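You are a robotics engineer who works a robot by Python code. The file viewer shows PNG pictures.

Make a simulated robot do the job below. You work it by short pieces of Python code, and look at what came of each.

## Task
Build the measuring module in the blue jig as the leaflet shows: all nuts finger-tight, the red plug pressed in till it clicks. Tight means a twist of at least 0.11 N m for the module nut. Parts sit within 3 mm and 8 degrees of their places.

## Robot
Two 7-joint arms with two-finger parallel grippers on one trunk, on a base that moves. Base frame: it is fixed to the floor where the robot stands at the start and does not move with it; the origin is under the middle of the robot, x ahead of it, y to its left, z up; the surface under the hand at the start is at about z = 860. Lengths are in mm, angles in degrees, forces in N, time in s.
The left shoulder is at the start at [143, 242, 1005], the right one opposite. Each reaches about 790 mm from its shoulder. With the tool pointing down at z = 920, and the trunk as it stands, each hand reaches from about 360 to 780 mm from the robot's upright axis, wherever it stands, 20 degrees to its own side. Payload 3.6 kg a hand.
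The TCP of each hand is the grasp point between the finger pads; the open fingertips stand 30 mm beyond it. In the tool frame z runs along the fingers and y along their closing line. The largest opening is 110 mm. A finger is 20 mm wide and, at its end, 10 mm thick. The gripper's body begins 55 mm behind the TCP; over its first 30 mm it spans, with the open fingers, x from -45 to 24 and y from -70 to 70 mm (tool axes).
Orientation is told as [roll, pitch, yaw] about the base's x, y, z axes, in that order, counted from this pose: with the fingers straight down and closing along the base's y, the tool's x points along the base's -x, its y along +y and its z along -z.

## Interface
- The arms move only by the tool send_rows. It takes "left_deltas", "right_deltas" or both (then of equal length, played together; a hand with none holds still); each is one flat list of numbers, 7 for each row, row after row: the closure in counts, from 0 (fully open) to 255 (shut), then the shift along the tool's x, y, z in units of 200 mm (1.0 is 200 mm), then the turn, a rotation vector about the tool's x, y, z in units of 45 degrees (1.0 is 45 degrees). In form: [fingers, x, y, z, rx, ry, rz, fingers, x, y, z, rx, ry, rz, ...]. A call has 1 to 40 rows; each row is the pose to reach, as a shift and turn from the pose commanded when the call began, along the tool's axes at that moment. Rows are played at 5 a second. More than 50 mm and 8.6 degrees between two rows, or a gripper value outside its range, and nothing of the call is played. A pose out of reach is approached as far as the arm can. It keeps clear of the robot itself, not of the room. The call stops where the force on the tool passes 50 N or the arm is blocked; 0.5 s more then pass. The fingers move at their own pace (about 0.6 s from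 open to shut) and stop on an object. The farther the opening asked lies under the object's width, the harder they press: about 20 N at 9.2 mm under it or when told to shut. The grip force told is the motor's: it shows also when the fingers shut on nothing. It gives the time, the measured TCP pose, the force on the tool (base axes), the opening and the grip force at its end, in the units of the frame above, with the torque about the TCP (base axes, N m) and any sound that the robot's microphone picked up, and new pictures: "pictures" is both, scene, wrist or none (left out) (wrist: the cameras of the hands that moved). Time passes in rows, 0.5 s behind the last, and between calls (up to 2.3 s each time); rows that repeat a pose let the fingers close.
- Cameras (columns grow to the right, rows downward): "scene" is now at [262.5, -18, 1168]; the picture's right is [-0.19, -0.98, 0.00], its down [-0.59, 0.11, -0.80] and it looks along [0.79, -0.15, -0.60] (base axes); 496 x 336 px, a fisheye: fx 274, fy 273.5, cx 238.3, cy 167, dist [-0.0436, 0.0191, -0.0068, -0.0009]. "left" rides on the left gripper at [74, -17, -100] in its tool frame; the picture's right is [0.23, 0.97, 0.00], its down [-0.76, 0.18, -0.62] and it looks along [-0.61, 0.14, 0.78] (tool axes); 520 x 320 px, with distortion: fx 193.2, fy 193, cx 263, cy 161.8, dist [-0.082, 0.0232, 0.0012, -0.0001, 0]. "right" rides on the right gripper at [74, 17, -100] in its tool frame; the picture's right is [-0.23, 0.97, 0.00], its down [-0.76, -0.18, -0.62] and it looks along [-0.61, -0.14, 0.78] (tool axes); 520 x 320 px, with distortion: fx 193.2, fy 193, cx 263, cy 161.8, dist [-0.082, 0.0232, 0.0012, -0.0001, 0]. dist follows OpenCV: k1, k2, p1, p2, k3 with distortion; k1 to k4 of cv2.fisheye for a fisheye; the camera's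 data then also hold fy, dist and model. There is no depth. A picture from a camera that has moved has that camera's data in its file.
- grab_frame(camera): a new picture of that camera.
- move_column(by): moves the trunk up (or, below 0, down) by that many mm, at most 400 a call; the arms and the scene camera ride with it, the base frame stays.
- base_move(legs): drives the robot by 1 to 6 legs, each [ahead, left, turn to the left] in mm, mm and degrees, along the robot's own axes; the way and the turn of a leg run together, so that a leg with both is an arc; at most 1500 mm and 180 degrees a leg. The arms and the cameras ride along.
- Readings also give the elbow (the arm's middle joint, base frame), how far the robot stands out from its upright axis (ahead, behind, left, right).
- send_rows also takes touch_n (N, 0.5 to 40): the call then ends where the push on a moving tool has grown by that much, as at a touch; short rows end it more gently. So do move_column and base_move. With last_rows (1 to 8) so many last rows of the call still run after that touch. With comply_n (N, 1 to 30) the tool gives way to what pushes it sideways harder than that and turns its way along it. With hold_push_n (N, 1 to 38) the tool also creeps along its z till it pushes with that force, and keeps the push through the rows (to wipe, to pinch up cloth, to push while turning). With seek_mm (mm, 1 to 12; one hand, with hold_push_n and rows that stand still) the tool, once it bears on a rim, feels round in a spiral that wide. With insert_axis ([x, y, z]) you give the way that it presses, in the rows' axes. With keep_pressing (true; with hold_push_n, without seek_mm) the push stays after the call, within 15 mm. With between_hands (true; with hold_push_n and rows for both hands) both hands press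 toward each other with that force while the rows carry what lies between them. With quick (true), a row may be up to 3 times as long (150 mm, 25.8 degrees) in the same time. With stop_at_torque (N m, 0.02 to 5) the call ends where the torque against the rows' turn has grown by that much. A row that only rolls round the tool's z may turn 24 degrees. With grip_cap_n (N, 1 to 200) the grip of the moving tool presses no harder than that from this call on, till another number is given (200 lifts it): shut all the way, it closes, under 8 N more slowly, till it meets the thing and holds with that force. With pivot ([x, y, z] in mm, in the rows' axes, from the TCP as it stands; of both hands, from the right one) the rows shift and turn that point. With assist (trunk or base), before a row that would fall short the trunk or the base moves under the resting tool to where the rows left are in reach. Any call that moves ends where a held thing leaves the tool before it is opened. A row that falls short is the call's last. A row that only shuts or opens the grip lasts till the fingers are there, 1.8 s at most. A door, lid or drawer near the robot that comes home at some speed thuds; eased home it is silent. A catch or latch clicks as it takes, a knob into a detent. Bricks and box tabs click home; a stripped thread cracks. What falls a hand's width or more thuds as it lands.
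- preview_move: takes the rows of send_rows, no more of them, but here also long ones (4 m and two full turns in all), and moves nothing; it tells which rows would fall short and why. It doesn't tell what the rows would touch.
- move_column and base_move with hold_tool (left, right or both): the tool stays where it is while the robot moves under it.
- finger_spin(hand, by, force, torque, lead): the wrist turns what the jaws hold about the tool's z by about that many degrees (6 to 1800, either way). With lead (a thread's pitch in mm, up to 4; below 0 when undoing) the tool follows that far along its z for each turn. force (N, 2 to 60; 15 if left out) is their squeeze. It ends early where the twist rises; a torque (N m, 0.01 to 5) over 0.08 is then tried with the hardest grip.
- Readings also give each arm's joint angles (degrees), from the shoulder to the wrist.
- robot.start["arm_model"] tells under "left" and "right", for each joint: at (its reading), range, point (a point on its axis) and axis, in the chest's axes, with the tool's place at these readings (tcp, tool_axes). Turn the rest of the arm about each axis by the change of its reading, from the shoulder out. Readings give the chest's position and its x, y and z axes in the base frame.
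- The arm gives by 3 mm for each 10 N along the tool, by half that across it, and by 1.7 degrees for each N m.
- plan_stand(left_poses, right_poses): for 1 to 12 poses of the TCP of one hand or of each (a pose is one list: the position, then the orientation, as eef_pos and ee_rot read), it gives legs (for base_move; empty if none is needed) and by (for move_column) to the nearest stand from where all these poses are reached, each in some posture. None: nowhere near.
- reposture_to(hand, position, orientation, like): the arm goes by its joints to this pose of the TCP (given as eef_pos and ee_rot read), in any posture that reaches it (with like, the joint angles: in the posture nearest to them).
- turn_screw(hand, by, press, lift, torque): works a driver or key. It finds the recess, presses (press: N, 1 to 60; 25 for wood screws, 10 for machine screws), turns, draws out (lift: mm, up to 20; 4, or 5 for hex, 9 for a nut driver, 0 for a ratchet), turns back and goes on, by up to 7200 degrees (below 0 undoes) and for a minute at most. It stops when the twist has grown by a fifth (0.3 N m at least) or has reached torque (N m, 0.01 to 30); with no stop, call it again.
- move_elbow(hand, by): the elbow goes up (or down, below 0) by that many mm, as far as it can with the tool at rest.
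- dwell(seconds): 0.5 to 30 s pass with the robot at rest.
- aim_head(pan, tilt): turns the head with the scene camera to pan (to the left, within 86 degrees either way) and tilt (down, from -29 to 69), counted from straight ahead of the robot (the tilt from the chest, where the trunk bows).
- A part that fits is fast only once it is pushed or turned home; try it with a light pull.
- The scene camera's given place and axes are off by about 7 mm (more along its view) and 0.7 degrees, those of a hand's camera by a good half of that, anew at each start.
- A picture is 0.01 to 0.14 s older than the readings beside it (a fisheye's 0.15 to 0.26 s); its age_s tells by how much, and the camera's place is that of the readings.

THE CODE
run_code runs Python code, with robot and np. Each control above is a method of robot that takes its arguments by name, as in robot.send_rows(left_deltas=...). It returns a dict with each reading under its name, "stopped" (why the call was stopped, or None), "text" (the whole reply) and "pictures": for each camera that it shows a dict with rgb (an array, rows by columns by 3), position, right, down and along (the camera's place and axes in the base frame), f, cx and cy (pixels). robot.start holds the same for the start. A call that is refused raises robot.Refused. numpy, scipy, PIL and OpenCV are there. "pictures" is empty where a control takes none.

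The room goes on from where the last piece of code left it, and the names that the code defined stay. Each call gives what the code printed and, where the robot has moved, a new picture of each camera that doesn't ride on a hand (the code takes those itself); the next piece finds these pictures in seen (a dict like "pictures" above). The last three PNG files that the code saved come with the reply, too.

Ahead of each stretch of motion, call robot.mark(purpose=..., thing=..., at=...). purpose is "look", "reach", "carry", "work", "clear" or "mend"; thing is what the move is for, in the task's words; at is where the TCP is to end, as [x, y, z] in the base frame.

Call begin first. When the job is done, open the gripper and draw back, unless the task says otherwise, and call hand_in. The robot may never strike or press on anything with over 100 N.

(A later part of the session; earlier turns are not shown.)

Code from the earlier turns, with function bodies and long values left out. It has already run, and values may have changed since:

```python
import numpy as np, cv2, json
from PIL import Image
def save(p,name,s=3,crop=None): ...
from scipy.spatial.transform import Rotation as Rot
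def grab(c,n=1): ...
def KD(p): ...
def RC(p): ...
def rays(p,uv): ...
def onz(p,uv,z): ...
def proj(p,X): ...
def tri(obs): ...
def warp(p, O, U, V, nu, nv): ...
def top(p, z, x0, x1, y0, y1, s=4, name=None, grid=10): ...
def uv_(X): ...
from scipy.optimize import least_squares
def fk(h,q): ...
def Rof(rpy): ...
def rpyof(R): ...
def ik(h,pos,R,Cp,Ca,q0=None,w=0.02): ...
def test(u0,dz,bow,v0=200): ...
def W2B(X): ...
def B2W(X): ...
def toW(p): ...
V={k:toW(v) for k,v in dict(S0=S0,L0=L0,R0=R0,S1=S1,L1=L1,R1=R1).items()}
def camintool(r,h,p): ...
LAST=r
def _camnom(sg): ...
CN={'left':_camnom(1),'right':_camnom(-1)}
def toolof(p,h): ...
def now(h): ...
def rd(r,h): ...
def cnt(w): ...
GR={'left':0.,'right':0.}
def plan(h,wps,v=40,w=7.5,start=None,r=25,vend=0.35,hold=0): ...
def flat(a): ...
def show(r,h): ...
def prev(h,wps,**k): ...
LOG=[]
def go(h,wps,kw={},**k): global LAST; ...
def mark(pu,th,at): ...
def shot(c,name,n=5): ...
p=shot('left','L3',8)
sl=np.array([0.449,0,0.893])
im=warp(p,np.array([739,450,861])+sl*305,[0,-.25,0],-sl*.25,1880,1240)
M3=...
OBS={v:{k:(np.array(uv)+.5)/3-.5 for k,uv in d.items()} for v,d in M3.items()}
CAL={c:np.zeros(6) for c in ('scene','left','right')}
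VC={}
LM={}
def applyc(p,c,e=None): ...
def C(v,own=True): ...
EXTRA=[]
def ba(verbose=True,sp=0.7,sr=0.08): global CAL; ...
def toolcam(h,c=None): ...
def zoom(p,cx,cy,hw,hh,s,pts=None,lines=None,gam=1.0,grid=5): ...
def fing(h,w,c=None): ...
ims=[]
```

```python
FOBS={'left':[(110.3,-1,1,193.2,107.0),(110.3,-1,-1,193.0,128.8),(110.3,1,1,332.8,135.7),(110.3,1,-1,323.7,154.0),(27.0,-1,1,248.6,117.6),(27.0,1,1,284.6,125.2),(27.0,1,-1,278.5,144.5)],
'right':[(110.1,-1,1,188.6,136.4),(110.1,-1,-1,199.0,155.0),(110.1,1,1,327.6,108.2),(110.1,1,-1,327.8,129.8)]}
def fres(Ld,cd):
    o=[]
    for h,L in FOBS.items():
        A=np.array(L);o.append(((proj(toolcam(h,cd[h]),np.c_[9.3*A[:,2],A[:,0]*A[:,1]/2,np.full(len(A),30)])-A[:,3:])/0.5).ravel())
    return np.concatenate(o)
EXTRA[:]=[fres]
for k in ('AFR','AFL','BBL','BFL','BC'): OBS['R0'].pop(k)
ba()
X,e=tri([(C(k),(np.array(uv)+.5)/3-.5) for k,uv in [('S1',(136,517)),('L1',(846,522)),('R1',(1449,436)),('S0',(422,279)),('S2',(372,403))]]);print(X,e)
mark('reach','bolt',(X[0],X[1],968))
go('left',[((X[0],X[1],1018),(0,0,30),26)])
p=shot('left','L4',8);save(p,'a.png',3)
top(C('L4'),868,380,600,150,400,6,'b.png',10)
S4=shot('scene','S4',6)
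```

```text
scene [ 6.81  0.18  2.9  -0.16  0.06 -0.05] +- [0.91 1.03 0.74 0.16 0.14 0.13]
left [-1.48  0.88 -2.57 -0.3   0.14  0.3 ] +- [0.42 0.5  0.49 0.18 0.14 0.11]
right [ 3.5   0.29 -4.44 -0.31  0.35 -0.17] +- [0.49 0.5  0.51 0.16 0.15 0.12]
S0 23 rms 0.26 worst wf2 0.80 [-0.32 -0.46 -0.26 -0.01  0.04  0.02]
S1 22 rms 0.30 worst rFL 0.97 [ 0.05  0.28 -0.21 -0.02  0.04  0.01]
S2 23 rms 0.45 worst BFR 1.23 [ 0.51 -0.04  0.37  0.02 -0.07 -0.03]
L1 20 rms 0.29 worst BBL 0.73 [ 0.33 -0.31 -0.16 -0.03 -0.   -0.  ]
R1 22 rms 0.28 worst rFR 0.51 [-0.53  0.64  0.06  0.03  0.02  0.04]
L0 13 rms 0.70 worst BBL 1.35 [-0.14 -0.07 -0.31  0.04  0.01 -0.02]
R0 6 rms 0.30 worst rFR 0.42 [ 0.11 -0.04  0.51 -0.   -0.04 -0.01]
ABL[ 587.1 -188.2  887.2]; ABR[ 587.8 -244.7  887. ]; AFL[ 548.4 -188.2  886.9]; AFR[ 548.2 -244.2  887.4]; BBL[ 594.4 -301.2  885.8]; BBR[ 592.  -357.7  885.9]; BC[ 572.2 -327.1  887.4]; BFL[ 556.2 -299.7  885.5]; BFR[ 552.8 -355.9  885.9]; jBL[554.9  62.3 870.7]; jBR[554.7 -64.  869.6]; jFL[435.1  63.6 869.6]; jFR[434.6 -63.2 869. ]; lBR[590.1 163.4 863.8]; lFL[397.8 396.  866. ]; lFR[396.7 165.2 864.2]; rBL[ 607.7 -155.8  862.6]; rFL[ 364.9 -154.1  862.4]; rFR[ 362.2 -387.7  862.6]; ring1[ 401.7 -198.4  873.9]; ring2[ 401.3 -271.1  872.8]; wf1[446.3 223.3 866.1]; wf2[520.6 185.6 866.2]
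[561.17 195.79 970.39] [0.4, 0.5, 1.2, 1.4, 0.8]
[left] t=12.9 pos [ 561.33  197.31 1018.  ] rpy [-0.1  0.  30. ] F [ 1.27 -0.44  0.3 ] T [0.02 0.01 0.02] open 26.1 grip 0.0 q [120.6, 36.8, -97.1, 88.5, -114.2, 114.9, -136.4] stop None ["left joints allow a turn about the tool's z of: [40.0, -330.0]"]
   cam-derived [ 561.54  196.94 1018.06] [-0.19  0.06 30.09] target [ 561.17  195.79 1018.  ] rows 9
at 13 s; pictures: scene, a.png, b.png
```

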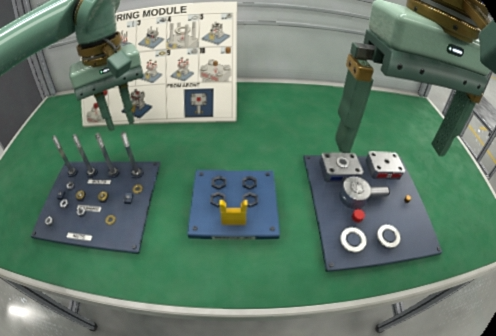

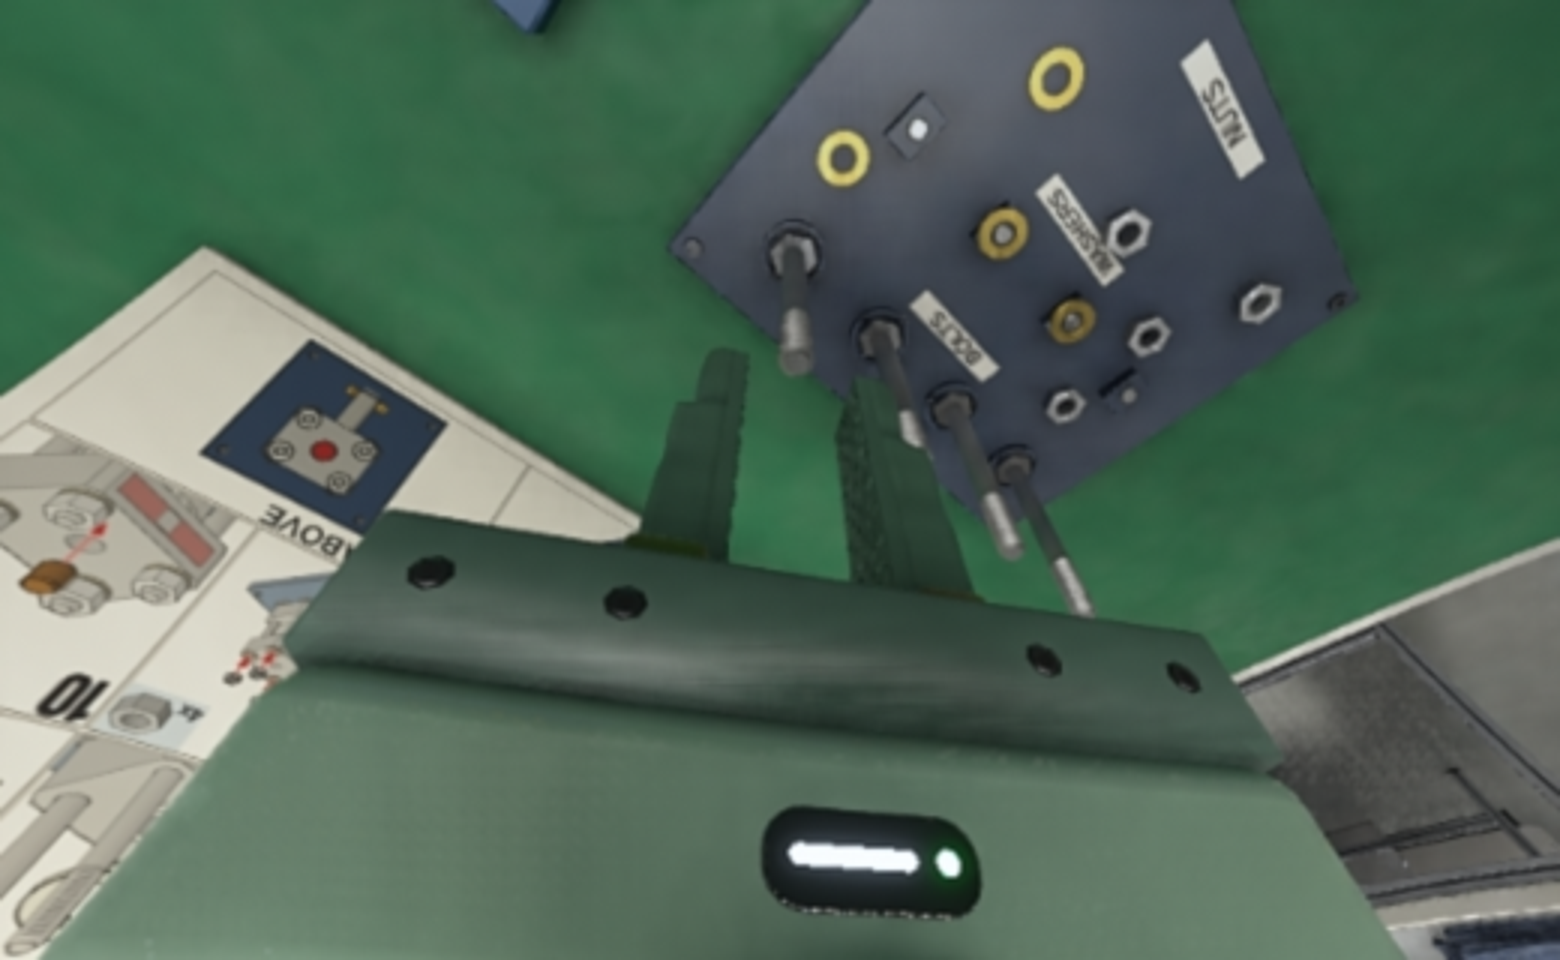

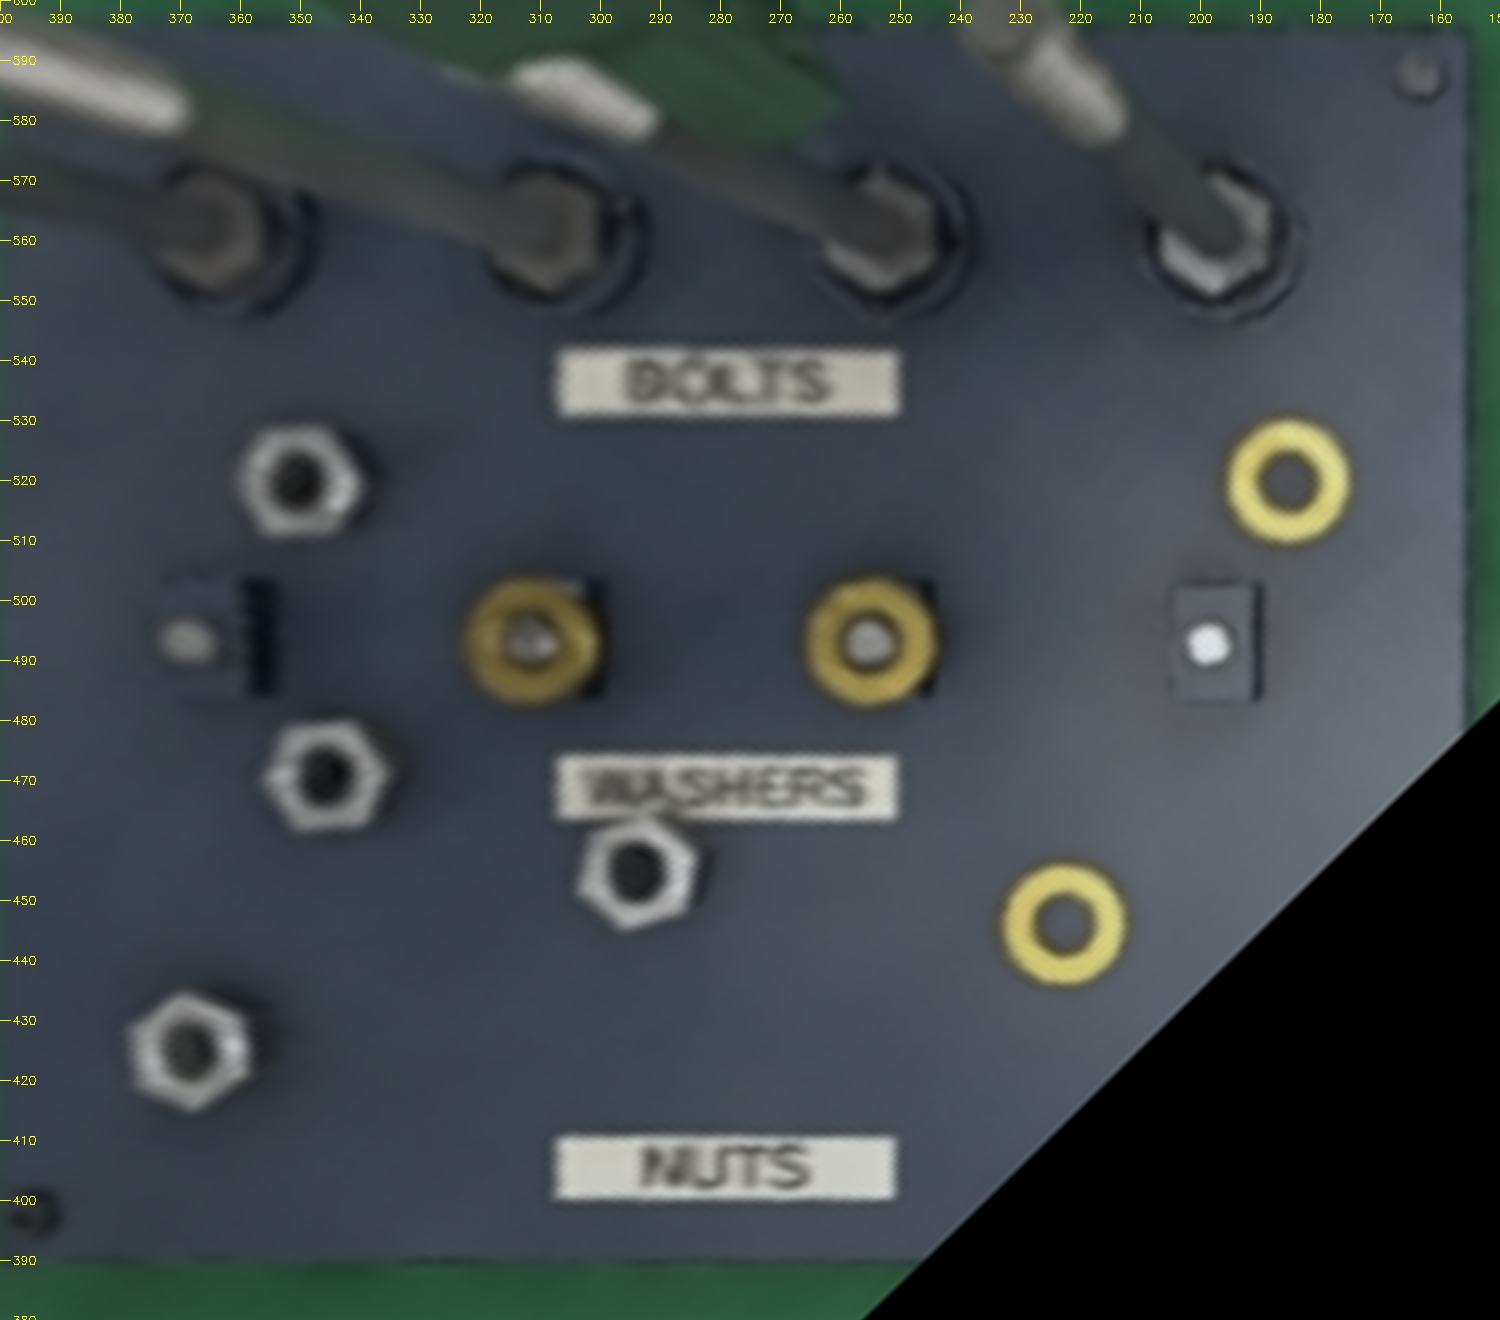

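```python
from scipy.optimize import minimize
from scipy.ndimage import map_coordinates
def samp(p,X,ch=None):
    m=proj(p,X);im=p['f32']
    return np.stack([map_coordinates(im[...,c],[m[:,1],m[:,0]],order=1,mode='nearest') for c in range(3)],1)
def sym(p,X,r1,r0=0,box=None,srch=2.0):
    g=np.arange(0.25,(max(box) if box else r1)+.01,.5);gx,gy=np.meshgrid(np.r_[-g[::-1],g],g);rr=np.hypot(gx,gy)
    m=(np.abs(gx)<=box[0])&(gy<=box[1]) if box else (rr<=r1)&(rr>=r0)
    D=np.c_[gx[m],gy[m],np.zeros(m.sum())];X=np.array(X,float)
    def cost(d):
        c=X+[d[0],d[1],0];a=samp(p,c+D);b=samp(p,c-D);mu=(a.mean(0)+b.mean(0))/2
        return ((a-b)**2).sum()/(((a-mu)**2).sum()+((b-mu)**2).sum())
    gs=np.linspace(-srch,srch,7);d0=min(([a,b] for a in gs for b in gs),key=cost)
    s=minimize(cost,d0,method='Nelder-Mead',options=dict(xatol=.02,fatol=1e-5,initial_simplex=np.array(d0)+np.array([[0,0],[.4,0],[0,.4]])))
    return X+[s.x[0],s.x[1],0],s.fun
FE={'wf1':dict(r1=12),'wf2':dict(r1=12),'ring1':dict(r1=19,r0=8),'ring2':dict(r1=19,r0=8),'labN':dict(r1=0,box=(8,32)),'labB':dict(r1=0,box=(8,32)),'ws2':dict(r1=10.5),'ws3':dict(r1=10.5)}
for k in ('ABL','ABR','AFL','AFR','BBL','BBR','BFL','BFR','BC'): FE[k]=dict(r1=7)
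for k in ('jFL','jFR','jBL','jBR','lFL','lFR','lBR','rFL','rFR','rBL'): FE[k]=dict(r1=5.5)
for k in ('n1','n2','n3','n4'): FE[k]=dict(r1=8)
for k in ('sBL','sBR','sFL','sFR'): FE[k]=dict(r1=16,r0=6)
LM.update(labN=np.array([405.,279,864]),labB=np.array([536.,278,864]),ws2=np.array([493.,253,876]),ws3=np.array([493.,309,876]),n1=np.array([455.,292,872]),n2=np.array([471.,343,872]),n3=np.array([519.,347,872]),n4=np.array([426.,365,872]),
 sBL=np.array([533.,27,876]),sBR=np.array([533.,-29,876]),sFL=np.array([494.,27,876]),sFR=np.array([494.,-29,876]))
def green(p,X,r):
    a=np.linspace(0,6.28,16);D=np.r_[np.c_[np.cos(a),np.sin(a),0*a]*r,np.c_[np.cos(a),np.sin(a),0*a]*r*.5];c=samp(p,X+D)
    return ((c[:,1]>c[:,0]*1.15+2)&(c[:,1]>c[:,2]*1.1+2)).mean()
def auto(v,names,thr=.3,srch=2.0):
    p=C(v);o=OBS.setdefault(v,{});msg=[]
    for k in names:
        X=LM[k];uv=proj(p,X)[0];H,W_=p['rgb'].shape[:2];rr=FE[k]['r1'] or 8
        ee=proj(p,X+np.array([[1,0,0],[-1,0,0],[0,1,0],[0,-1,0]])*(FE[k]['r1'] or 32))
        if ee.min()<1 or ee[:,0].max()>W_-2 or ee[:,1].max()>H-2 or (RC(p)@(X-p['position']))[2]<20: continue
        if green(p,X,rr*.9)>.1: continue
        Y,c=sym(p,X,**FE[k],srch=srch)
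        if c<thr and np.linalg.norm(Y-X)<srch*1.8: o[k]=proj(p,Y)[0];msg.append(f'{k}{(Y-X)[:2].round(1)}')
        else: msg.append(f'({k} x {c:.2f})')
    print(v,' '.join(msg))
base=[k for k in FE if k not in('sFL','sFR')]
for v in ['S0','S1','S2','S4','L0','L1','L4','R0','R1']:
    auto(v,base+(['sFL','sFR'] if v in('L1','R1') else []))
ba()
```

```text
S0 (wf1 x 0.81) wf2[ 0.1 -0.4] ring1[ 1.3 -0.4] ring2[ 1.9 -1. ] (labN x 0.05) (labB x 0.05) (ws2 x 0.40) (ws3 x 0.21) ABL[ 0.1 -0. ] ABR[-0.2  0.5] AFL[ 0.4 -0.1] AFR[-0.4  0.2] BBL[ 1.5 -0. ] BBR[1.5 0.4] BFL[1.2 0.2] BFR[0.4 0.7] BC[-0.2 -0. ] jFL[0.7 0.6] jFR[0.6 0.6] jBL[1.3 0.6] jBR[ 0.1 -0.2] lFL[0.7 1.1] lFR[0.1 0. ] (lBR x 0.32) rFL[-1.1  0.1] rFR[-1.9  1.9] rBL[1.4 0. ] (n1 x 0.44) (n2 x 0.69) (n3 x 0.33) (n4 x 0.32) (sBL x 1.14) (sBR x 1.10)
S1 wf1[0.4 0.2] wf2[0.3 0.1] ring1[ 0.3 -0.8] ring2[ 0.4 -1.5] (labB x 0.05) (ws2 x 0.36) (ws3 x 0.49) ABL[0.2 0.4] ABR[-1.   0.6] AFL[-0.3 -0.1] AFR[-0.2  0.1] BBL[ 0.6 -0. ] BBR[-0.   0.1] BFL[ 0.1 -0.2] BFR[-0.2  0. ] BC[0.4 0.4] (jFL x 0.54) (jFR x 0.54) jBL[-0.9 -0.2] jBR[-0.9  0.2] (lFR x 0.39) lBR[-0.2  0.7] (rFL x 0.82) rFR[-0.6  1.7] rBL[ 1.  -0.5] n1[ 2.1 -0.7] (sBL x 1.13) (sBR x 0.81)
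S2 wf1[1.1 0.7] wf2[0.8 0.9] ring1[ 0.7 -0.4] ring2[ 0.3 -1. ] (labN x 0.06) (labB x 0.10) (ws2 x 0.81) (ws3 x 0.59) ABL[ 1.3 -0.6] ABR[-0.2  0.4] AFL[ 0.  -0.1] AFR[-0.4  0.1] BBL[0.8 0.8] BBR[0.1 0.1] BFL[0. 0.] BFR[-0.1  0.5] BC[0.5 0.1] (jFL x 0.43) (jFR x 0.58) jBL[ 0.1 -0.2] jBR[0.1 0.2] lFL[ 0.1 -0.9] (lFR x 0.48) lBR[1.3 1.3] (rFL x 0.68) (rFR x 0.30) (rBL x 0.56) (n1 x 0.33) n2[2.8 0.6] (n3 x 0.46) (n4 x 0.32) (sBL x 0.96) (sBR x 1.23)
S4 wf1[0.4 0.6] wf2[-0.5  0. ] ring1[-0.2 -0.5] ring2[-0.3 -1.1] labN[0.6 2.9] (labB x 0.06) (ws2 x 0.53) ws3[ 1.3 -2.3] ABL[ 0.8 -0.4] ABR[-0.7  0.2] AFL[-0.9 -0.2] AFR[-1.1  0.3] BBL[-0.5  0.2] BBR[-0.5  0.3] BFL[-0.7 -0. ] BFR[-0.9  0.3] BC[-0.6  0.2] jFL[-1.  -0.4] jFR[-2.   0.3] (jBL x 0.30) jBR[-1.9  0. ] (lFL x 0.34) (lFR x 0.42) (lBR x 0.37) (rFL x 0.82) rFR[-2.1  2.3] rBL[-1.7 -0.7] n1[1.6 0.5] n2[ 2.4 -0.2] (n3 x 0.21) (n4 x 0.36) (sBL x 1.02) (sBR x 1.08)
L0 ring1[ 1.2 -0. ] ring2[ 1.5 -0.2] (labN x 0.09) ABL[ 2.1 -0.8] ABR[ 1.  -0.2] AFL[1.  0.2] AFR[-0.1 -0.1] BBL[ 2.3 -0.2] BFL[1.  0.1] BC[0.8 0.1] jFL[0.3 0.1] (jBR x 0.36) lFR[ 0.1 -0.1] (lBR x 0.50) (rFL x 0.59) (rBL x 0.57)
L1 wf1[ 0.6 -0.4] wf2[ 0.5 -0.7] ring1[ 0.7 -0.2] labN[1.  1.7] labB[2.5 2.1] ws2[ 0.9 -1.8] (ws3 x 0.30) ABL[ 0.7 -0.7] ABR[ 0.1 -0.5] AFL[ 0.2 -0.5] AFR[-0.1 -0.4] BBL[ 0.6 -0.8] BBR[ 0.5 -0.8] BFL[-0.3 -0.8] BFR[ 0.1 -0.3] BC[ 0.7 -0.3] (jFL x 0.42) (jFR x 0.71) (jBL x 0.46) (lFL x 0.35) (lFR x 0.47) (lBR x 0.52) (rFL x 0.48) rBL[0.  0.3] n1[ 2.2 -1.3] n2[ 2.  -1.1] n4[ 2.  -0.8] (sBL x 0.97) (sFL x 0.72) (sFR x 0.75)
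L4 wf1[-0.8 -0.1] wf2[-0.7 -0.1] labN[-1.2  2.2] labB[0.7 3. ] ws2[ 0.3 -1.5] (ws3 x 0.39) (lFL x 0.37) lBR[-0.9  0.7] n1[ 0.5 -0.4] n2[ 0.1 -0.6] n3[0.4 0.1] n4[ 0.3 -0.4]
R0 (wf1 x 0.92) (wf2 x 0.64) ring1[ 0.6 -0.6] ring2[ 0.7 -0.5] (labN x 0.09) (labB x 0.39) (ws3 x 0.73) AFL[ 0.7 -0.5] AFR[ 0.3 -0.4] BBL[ 1.6 -0.2] BFL[ 0.4 -0.3] BC[ 0.4 -1.2] jFR[-1.3 -0.8] lFL[-0.3  1.2] lBR[-1.7 -1.2] (rFL x 0.72) (rFR x 0.42) (n1 x 0.41) n2[2.8 0.4] (n3 x 0.40) n4[ 2.  -0.8]
R1 wf1[0.5 0.1] wf2[ 0.4 -0.2] ring1[ 0.2 -0.5] ring2[ 0.1 -0.5] (labB x 0.07) (ws2 x 0.37) ABL[-0.  -0.5] ABR[-0.6 -0.3] AFL[-0.3 -0.3] AFR[-0.9 -0.4] BBL[ 0.3 -0.3] BBR[-0.3  0.2] BFL[-0.6  0.1] BFR[-0.6  0.2] BC[ 0.4 -0.6] (jFL x 0.57) jFR[0.8 1. ] (jBL x 0.34) jBR[-1.3 -0.5] (lFR x 0.60) lBR[0.  0.1] rFL[-0.1 -0.2] (rFR x 0.43) (rBL x 0.30) (sFL x 0.90)
scene [ 6.66  1.1   3.   -0.03  0.05 -0.07] +- [0.83 0.95 0.66 0.14 0.12 0.11]
left [-1.68  1.28 -2.78 -0.17  0.2   0.28] +- [0.38 0.43 0.48 0.15 0.12 0.1 ]
right [ 3.22  0.06 -4.29 -0.37  0.45 -0.18] +- [0.43 0.45 0.49 0.14 0.12 0.1 ]
S0 23 rms 0.24 worst wf1 0.67 [-0.41 -0.45 -0.07 -0.02  0.07  0.02]
S1 23 rms 0.25 worst rFL 0.64 [-0.41  0.26 -0.09  0.02 -0.01  0.  ]
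S2 24 rms 0.31 worst lFL 0.89 [ 0.49  0.08  0.11 -0.   -0.05 -0.04]
L1 26 rms 0.16 worst rBL 0.43 [ 0.24 -0.4  -0.07 -0.02 -0.02  0.01]
R1 22 rms 0.27 worst rFR 0.85 [-0.79  0.7  -0.02  0.03  0.03  0.06]
L0 13 rms 0.25 worst rFL 0.72 [-0.1  -0.23  0.23  0.02  0.04 -0.01]
R0 14 rms 0.29 worst rFR 0.77 [ 0.13  0.07  0.1   0.   -0.03 -0.03]
S4 21 rms 0.21 worst jFR 0.47 [ 0.47 -0.03 -0.14 -0.02 -0.01  0.02]
L4 9 rms 0.06 worst n2 0.09 [ 0.38  0.   -0.04 -0.   -0.02 -0.02]
ABL[ 587.1 -188.   888. ]; ABR[ 586.9 -243.9  887.7]; AFL[ 547.9 -187.9  887.5]; AFR[ 547.5 -243.8  887.9]; BBL[ 593.8 -300.   887.3]; BBR[ 590.7 -355.8  887.6]; BC[ 572.9 -327.1  887.2]; BFL[ 554.7 -298.2  887.3]; BFR[ 551.8 -354.3  887.1]; jBL[553.9  62.3 871.6]; jBR[553.4 -63.7 870.2]; jFL[434.4  63.4 870.4]; jFR[434.1 -62.8 869.2]; lBR[589.1 163.7 864.8]; lFL[396.3 394.9 867.9]; lFR[396.1 165.1 864.4]; labB[536.6 279.5 866.4]; labN[404.7 279.9 866.3]; n1[455.9 290.5 873.5]; n2[471.5 340.4 874.7]; n4[426.8 363.3 873.5]; rBL[ 606.4 -155.3  863.9]; rFL[ 364.6 -154.1  862.6]; rFR[ 362.5 -387.8  860.5]; ring1[ 401.9 -198.3  874.5]; ring2[ 400.9 -270.5  874.7]; wf1[445.9 222.7 867.3]; wf2[520.  185.2 867.2]; ws2[493.4 251.5 875.7]
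at 13 s; pictures: none, as the robot has not moved
```

```python
def level(Ld,cd):
    o=[]
    for g,s in [(('lFL','lFR','lBR','rFL','rFR','rBL'),.8),(('jFL','jFR','jBL','jBR'),.6),(('ABL','ABR','AFL','AFR'),.3),(('BBL','BBR','BFL','BFR','BC'),.3),(('wf1','wf2'),.2),(('labN','labB'),.2),(('ring1','ring2'),.3),(('sBL','sBR','sFL','sFR'),.2)]:
        z=np.array([Ld[k][2] for k in g if k in Ld])
        if len(z)>1: o.append((z-z.mean())/s)
    return np.concatenate(o)
EXTRA[:]=[fres,level];ba(False)
ims=[top(C(v),876,440,570,-55,55,5,None,10) for v in ('S1','S2','S0','L1','R1','L0')]
Image.fromarray(np.vstack([np.hstack(ims[:3]),np.hstack(ims[3:])])).save('a.png')
```

```text
scene [ 6.38  0.55  2.85 -0.11  0.16 -0.22] +- [0.82 0.88 0.65 0.11 0.1  0.09]
left [-1.37  1.64 -2.65 -0.03  0.1   0.22] +- [0.33 0.39 0.48 0.13 0.1  0.09]
right [ 3.62  0.07 -4.37 -0.37  0.33 -0.28] +- [0.38 0.42 0.49 0.13 0.11 0.09]
at 13 s; pictures: a.png
```

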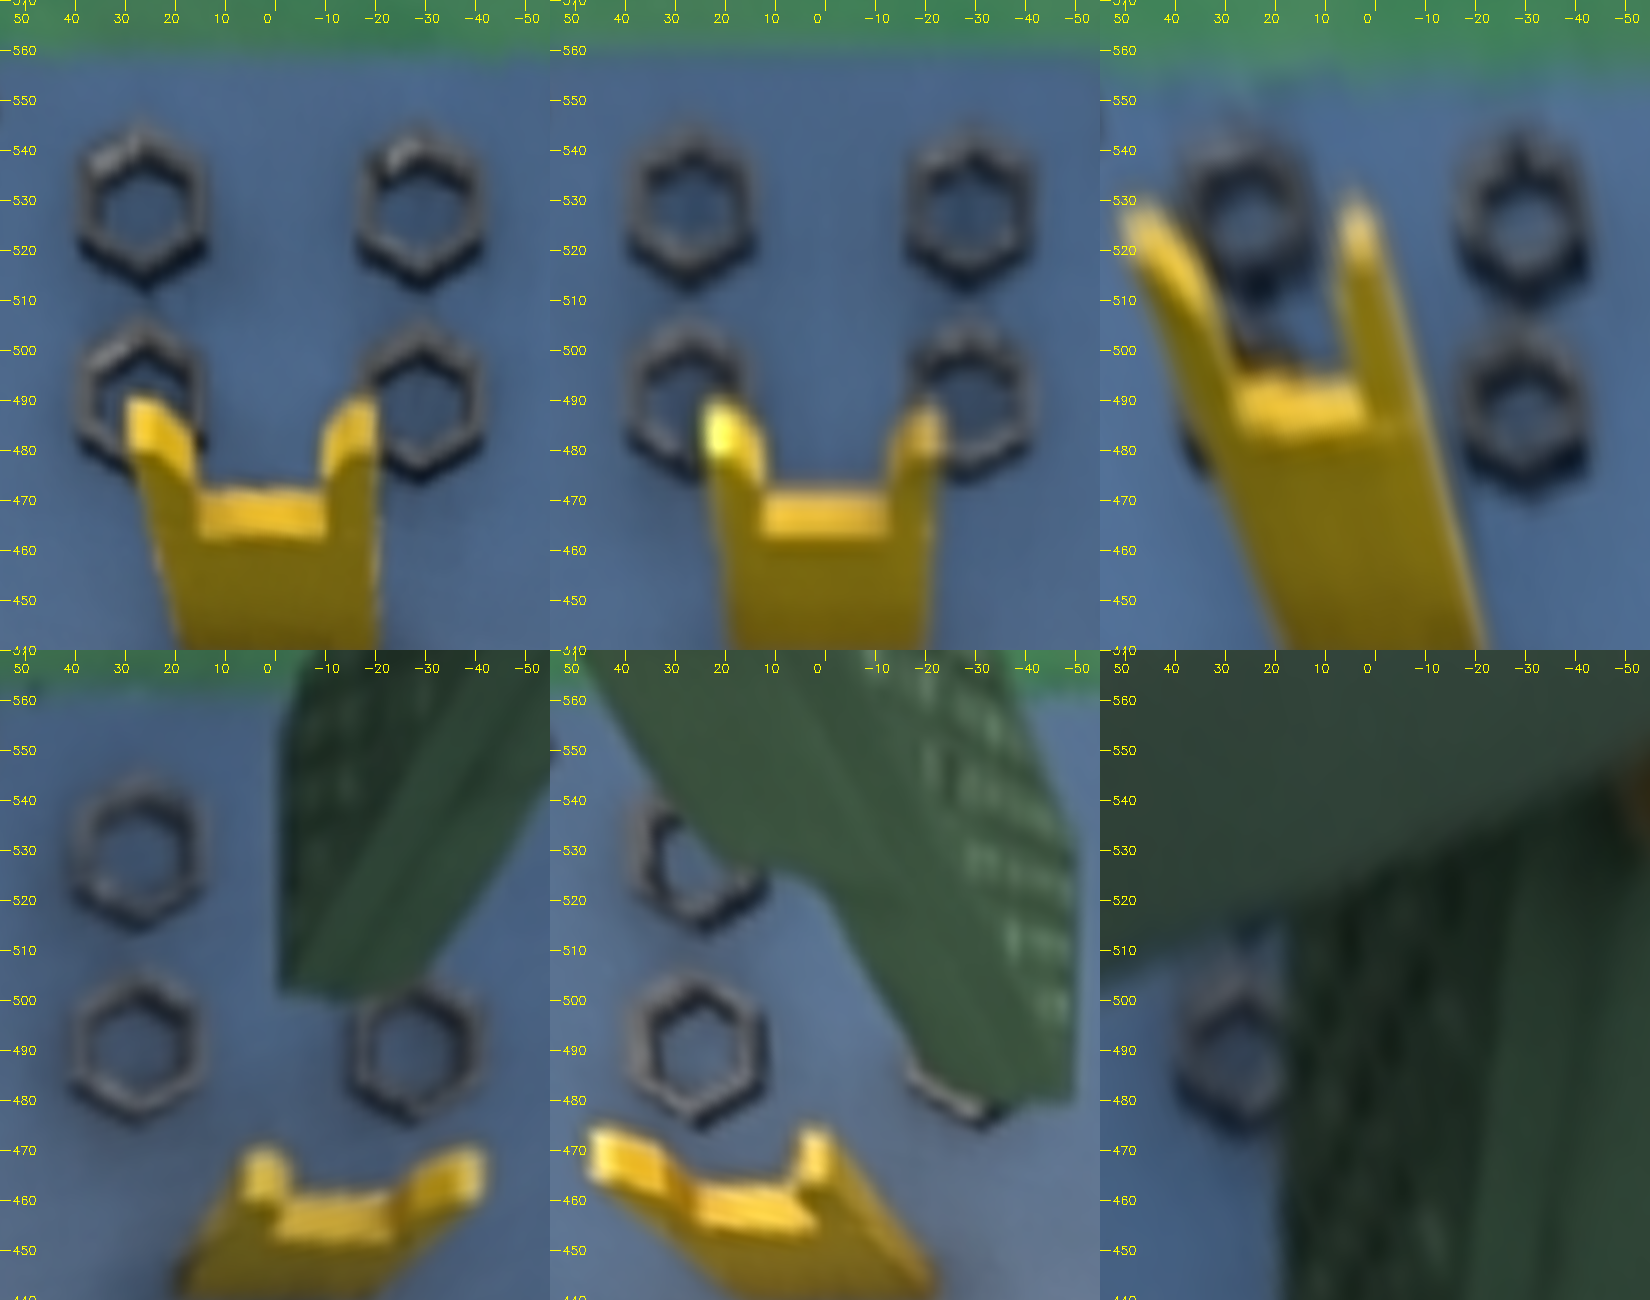

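```python
p=C('L4')
def hexa(c,af,z,a0=0): a=np.radians(a0+60*np.arange(7));r=af/2/np.cos(np.pi/6);return np.c_[c[0]+r*np.cos(a),c[1]+r*np.sin(a),np.full(7,z)]
def circ(c,d,z,n=25): a=np.linspace(0,2*np.pi,n);return np.c_[c[0]+d/2*np.cos(a),c[1]+d/2*np.sin(a),np.full(n,z)]
print(LM['labB'],LM['wf1'],LM['lBR'],LM['jBL'],LM['jFR'],VC['L4'])
print(tri([(C(k),(np.array(uv)+.5)/3-.5) for k,uv in [('S1',(136,517)),('L1',(846,522)),('R1',(1449,436)),('S0',(422,279)),('S2',(372,403)),('L4',(795,358))]]))
print(onz(p,[(np.array((795,358))+.5)/3-.5,(np.array((1010,547))+.5)/3-.5],971))
L=[]
for y in (196.5,251.5,306.5,361.5):
    L+=[proj(p,hexa((561,y),17,871.5)),proj(p,circ((561,y),9,971))]
Image.fromarray(zoom(p,305,140,65,75,10,lines=L,gam=.7)).save('a.png')
```

```text
[536.58 279.1  865.2 ] [445.73 222.34 866.29] [589.19 163.17 863.8 ] [554.17  61.76 870.57] [433.5  -63.46 870.05] [ 0.36 -0.13 -0.45 -0.02 -0.02 -0.03]
(array([559.91, 195.23, 970.22]), [0.5, 0.6, 1.3, 1.5, 0.8, 0.2])
[[559.44 194.91 971.  ]
 [560.13 303.62 971.  ]]
at 13 s; pictures: a.png
```

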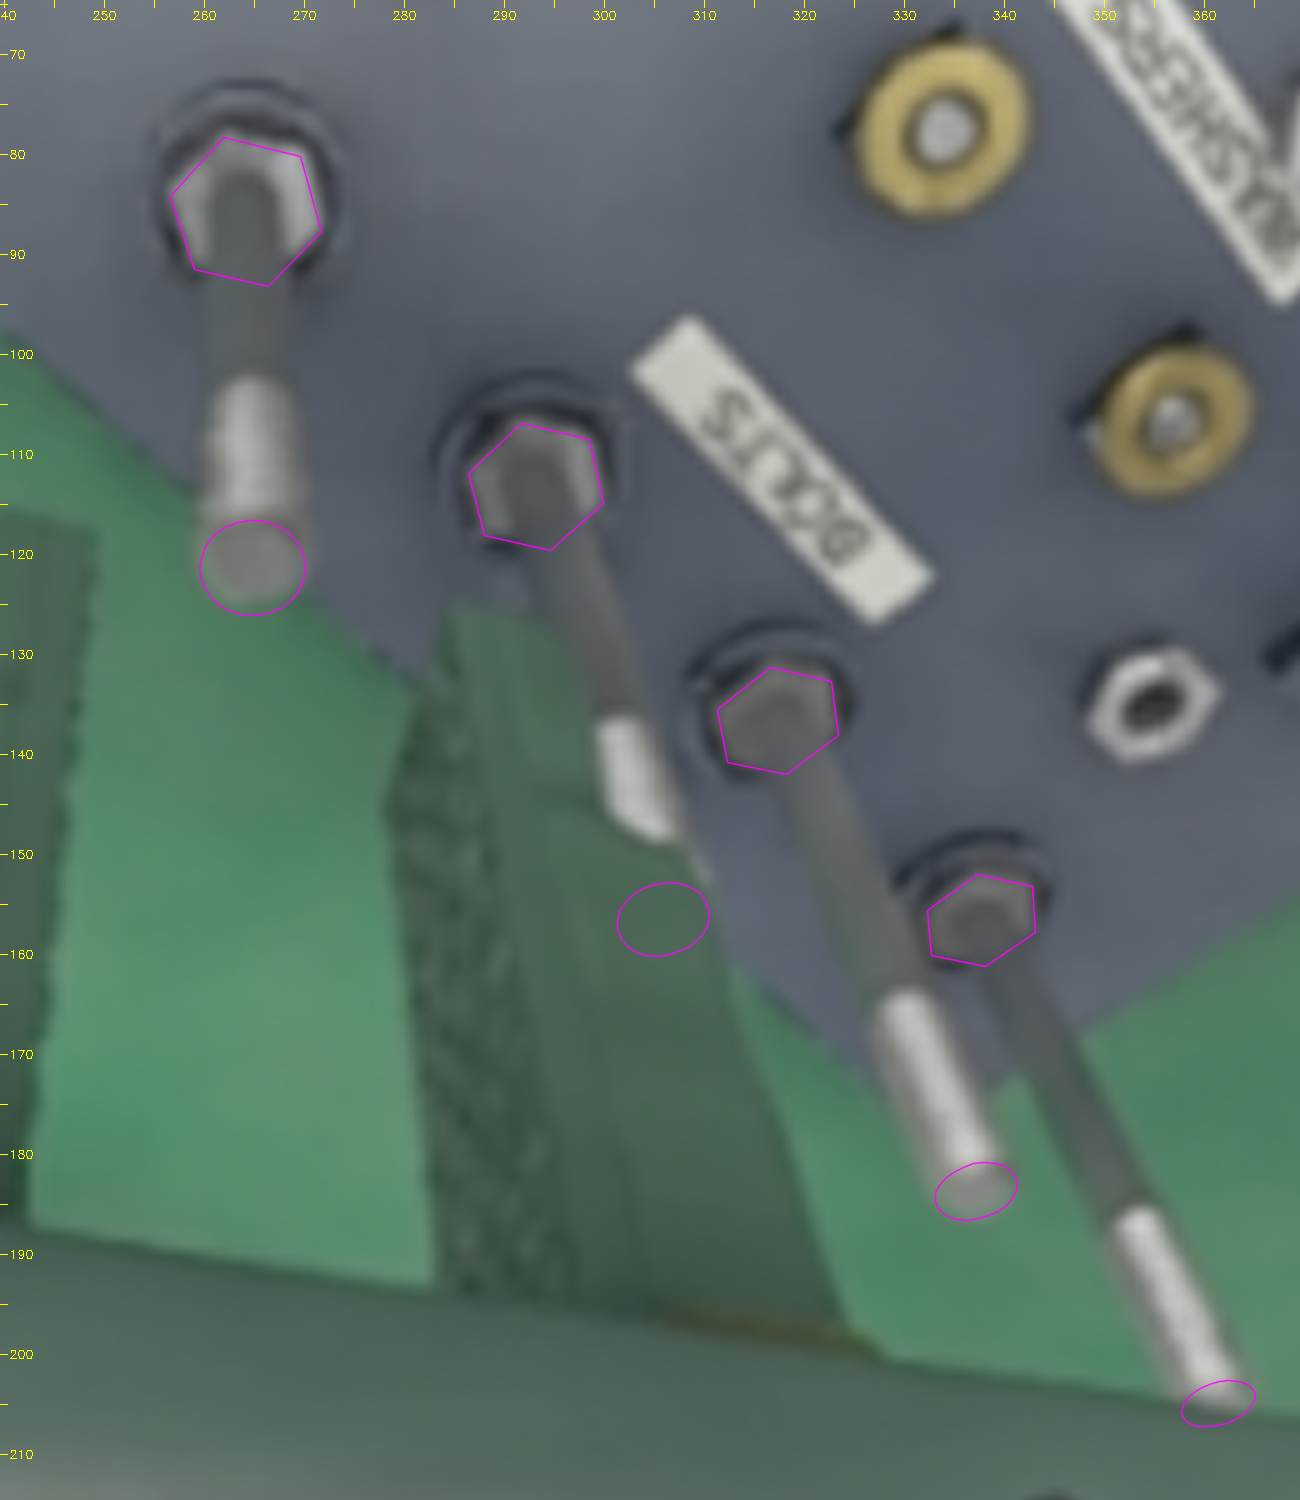

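```python
def go(h,wps,kw={},end=None,pre=None,**k):
    """pre/end: openings (mm) of grip-only rows before / after the path"""
    global LAST
    g0=GR[h]
    if pre is not None: GR[h]=cnt(pre)
    rows,out=plan(h,wps,**k);GR[h]=g0
    if pre is not None: rows=np.vstack([[cnt(pre),0,0,0,0,0,0],rows])
    if end is not None: rows=np.vstack([rows,rows[-1],np.r_[cnt(end),rows[-1][1:]]])
    assert len(rows)<=40,len(rows)
    r=robot.send_rows(**{h+'_deltas':flat(rows)},**kw);GR[h]=float(rows[-1][0]);LAST=r;show(r,h)
    p,R=now(h);print('   cam-derived',p,rpyof(R),'target',out[-1][0],'rows',len(rows));LOG.append((h,out[-1][:2],rd(r,h),(p,R)))
    return r
BOLT=[np.array([560.8,196.2+55*i]) for i in range(4)]
mark('reach','bolt',(*BOLT[0],955))
go('left',[((*BOLT[0],955),(0,0,30),26,25)],end=0)
p=shot('left','L5',6);p=C('L5')
L=[proj(p,hexa(BOLT[0],17,871.5))]
Image.fromarray(zoom(p,270,130,80,70,9,lines=L,gam=.7)).save('a.png')
```

```text
[left] t=14.5 pos [559.7  197.06 954.7 ] rpy [ 0.   0.  29.9] F [0.21 0.52 0.1 ] T [0.   0.02 0.01] open 9.2 grip 19.8 q [113.2, 38.1, -97.4, 91.7, -116.4, 107.5, -130.9] stop None ["left joints allow a turn about the tool's z of: [40.0, -330.0]"]
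   cam-derived [558.7  196.75 954.92] [-0.07  0.04 29.88] target [560.8 196.2 955. ] rows 6
at 15 s; pictures: scene, a.png
```

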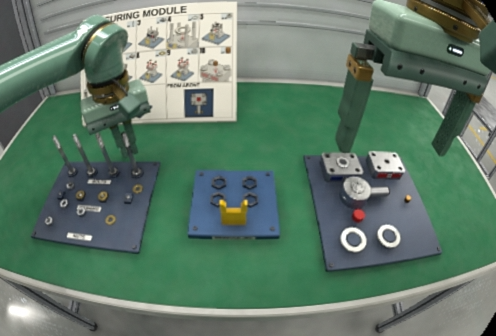

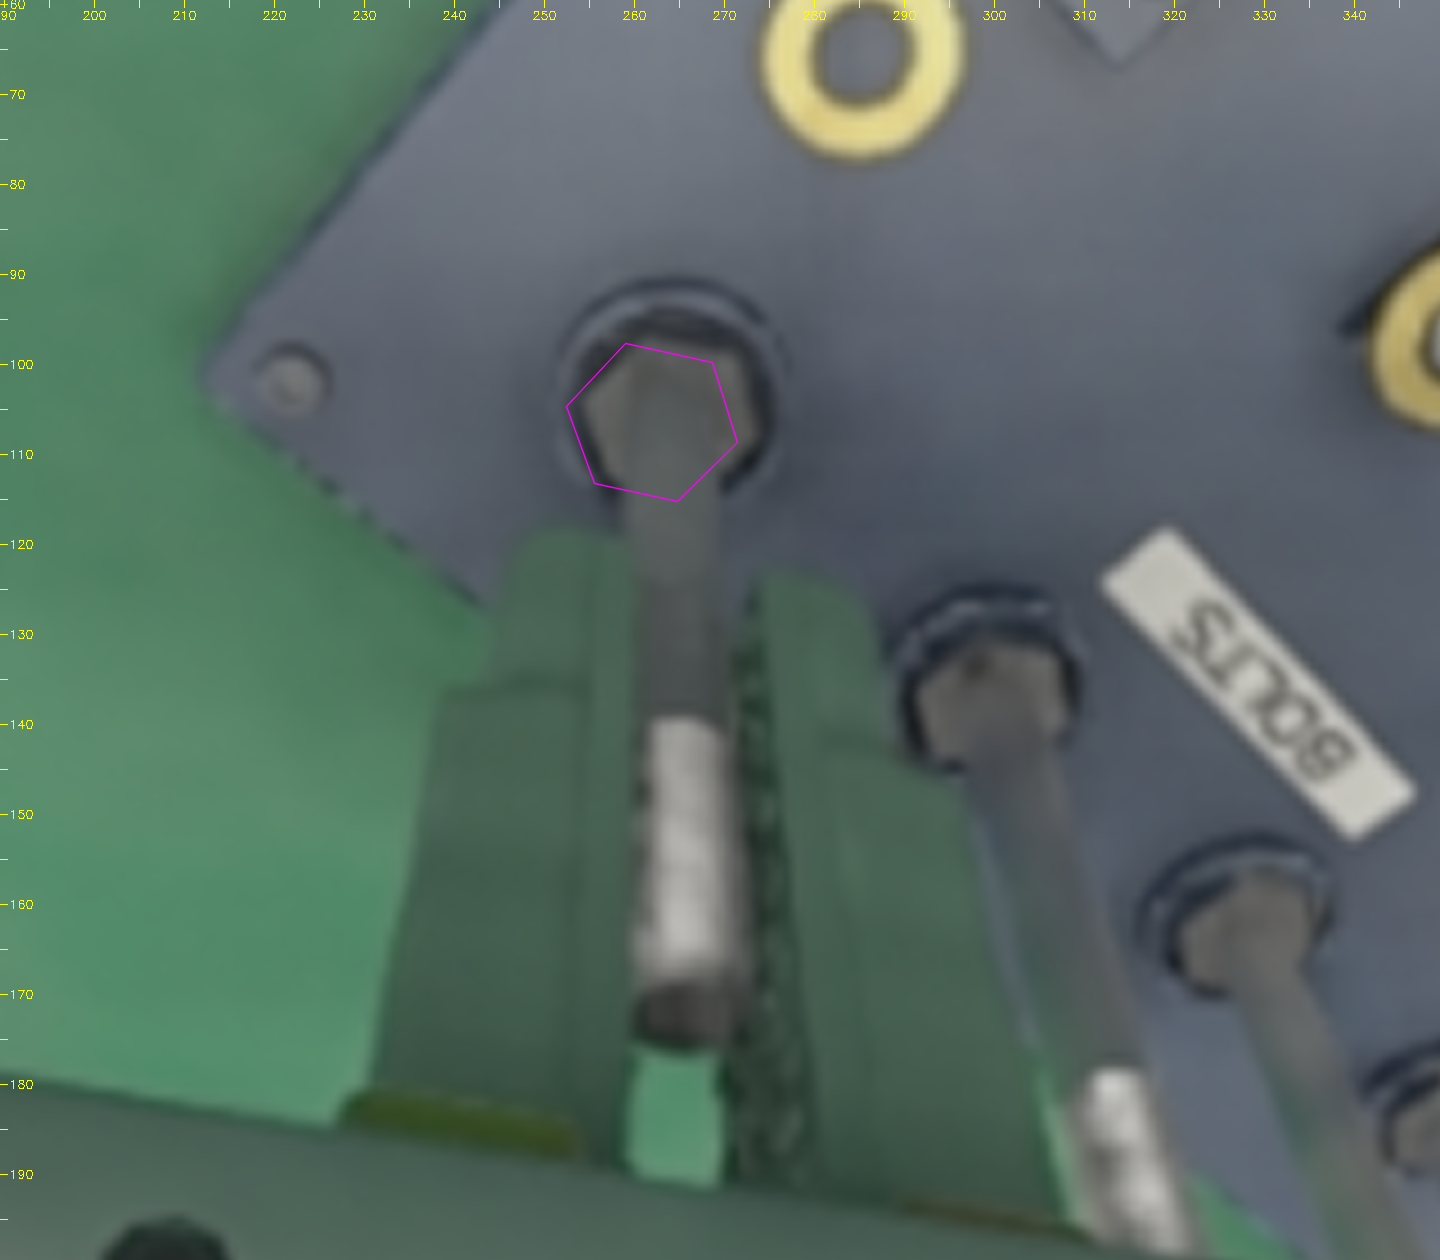

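```python
EST={}
def rmean(Rs,w): return Rot.from_matrix(np.array(Rs)).mean(weights=w).as_matrix()
def fuse(h,r,pred=None):
    a=rd(r,h);b=toolof(toW(robot.grab_frame(camera=h)['pictures'][h]),h)
    L=[a,b];w=[1/.6**2,1/.8**2]
    if pred is not None and np.linalg.norm(pred[0]-(a[0]+b[0])/2)<3: L.append(pred);w.append(1/.5**2)
    w=np.array(w)/sum(w);EST[h]=(sum(x[0]*k for x,k in zip(L,w)),rmean([x[1] for x in L],w));return b
def now(h): return EST[h]
EST['right']=(np.array([378.3,-162.2,1130.5]),Rof([0.03,0.08,-0.52]));fuse('left',LAST,(np.array([560.3,195.9,955]),Rof([0,0,30])))
def go(h,wps,kw={},end=None,pre=None,**k):
    global LAST
    g0=GR[h]
    if pre is not None: GR[h]=cnt(pre)
    rows,out=plan(h,wps,**k);GR[h]=g0
    if pre is not None: rows=np.vstack([[cnt(pre),0,0,0,0,0,0],rows])
    if end is not None: rows=np.vstack([rows,rows[-1],np.r_[cnt(end),rows[-1][1:]]])
    assert len(rows)<=40,len(rows)
    r=robot.send_rows(**{h+'_deltas':flat(rows)},**kw);GR[h]=float(rows[-1][0]);LAST=r;show(r,h)
    b=fuse(h,r,None if r['stopped'] or 'hold_push_n' in kw or 'comply_n' in kw else out[-1][:2]);print('   est',EST[h][0],rpyof(EST[h][1]),'cam',b[0],'target',out[-1][0],'rows',len(rows));LOG.append((h,out[-1][:2],rd(r,h),b))
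    return r
def shot(c,name,n=5):
    p=toW(grab(c,n));p['cam']=c
    if c in EST:
        t,R=EST[c];p['position']=t+R@CN[c][0];p['right'],p['down'],p['along']=CN[c][1]@R.T;p['tool']=(t.copy(),R.copy())
    V[name]=p;VC.pop(name,None);OBS.pop(name,None);return p
print(EST['left'][0])
shot('left','L5',6);auto('L5',['wf1','wf2','labB','lBR','ws2','n3','n2','n1'])
SOCK=dict(BR=np.array([530.3,-28.8]),BL=np.array([530.5,27.2]),FR=np.array([491.1,-28.7]),FL=np.array([491.3,27.3]))
mark('carry','bolt',(*SOCK['BR'],961))
t=EST['left'][0]
go('left',[((t[0],t[1],990),None,None,25),((SOCK['BR'][0],SOCK['BR'][1]+10,990),(0,0,30),None),((*SOCK['BR'],976),(0,0,30),None,15)],r=18)
p=shot('left','L6',8);save(p,'a.png',3)
top(C('L6'),875,420,570,-80,80,8,'b.png',10)
```

```text
[559.8  196.44 954.89]
L5 wf1[-1.2  1.5] wf2[-0.7  1.2] labB[-0.5  2. ] (lBR x 0.65) ws2[-0.8  1.7] n3[0.  1.1] n2[-0.7  2. ] n1[-1.   1.9]
[left] t=16.9 pos [529.49 -28.91 975.3 ] rpy [ 0.1  0.1 29.9] F [-0.47  0.34 -1.2 ] T [-0.02  0.02  0.04] open 9.2 grip 19.7 q [112.3, 4.2, -92.3, 75.4, -116.5, 110.9, -114.5] stop None ["left joints allow a turn about the tool's z of: [60.0, -310.0]"]
   est [530.02 -28.79 975.73] [ 0.06  0.04 29.98] cam [530.25 -28.55 975.8 ] target [530.3 -28.8 976. ] rows 10
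at 17 s; pictures: scene, a.png, b.png
```

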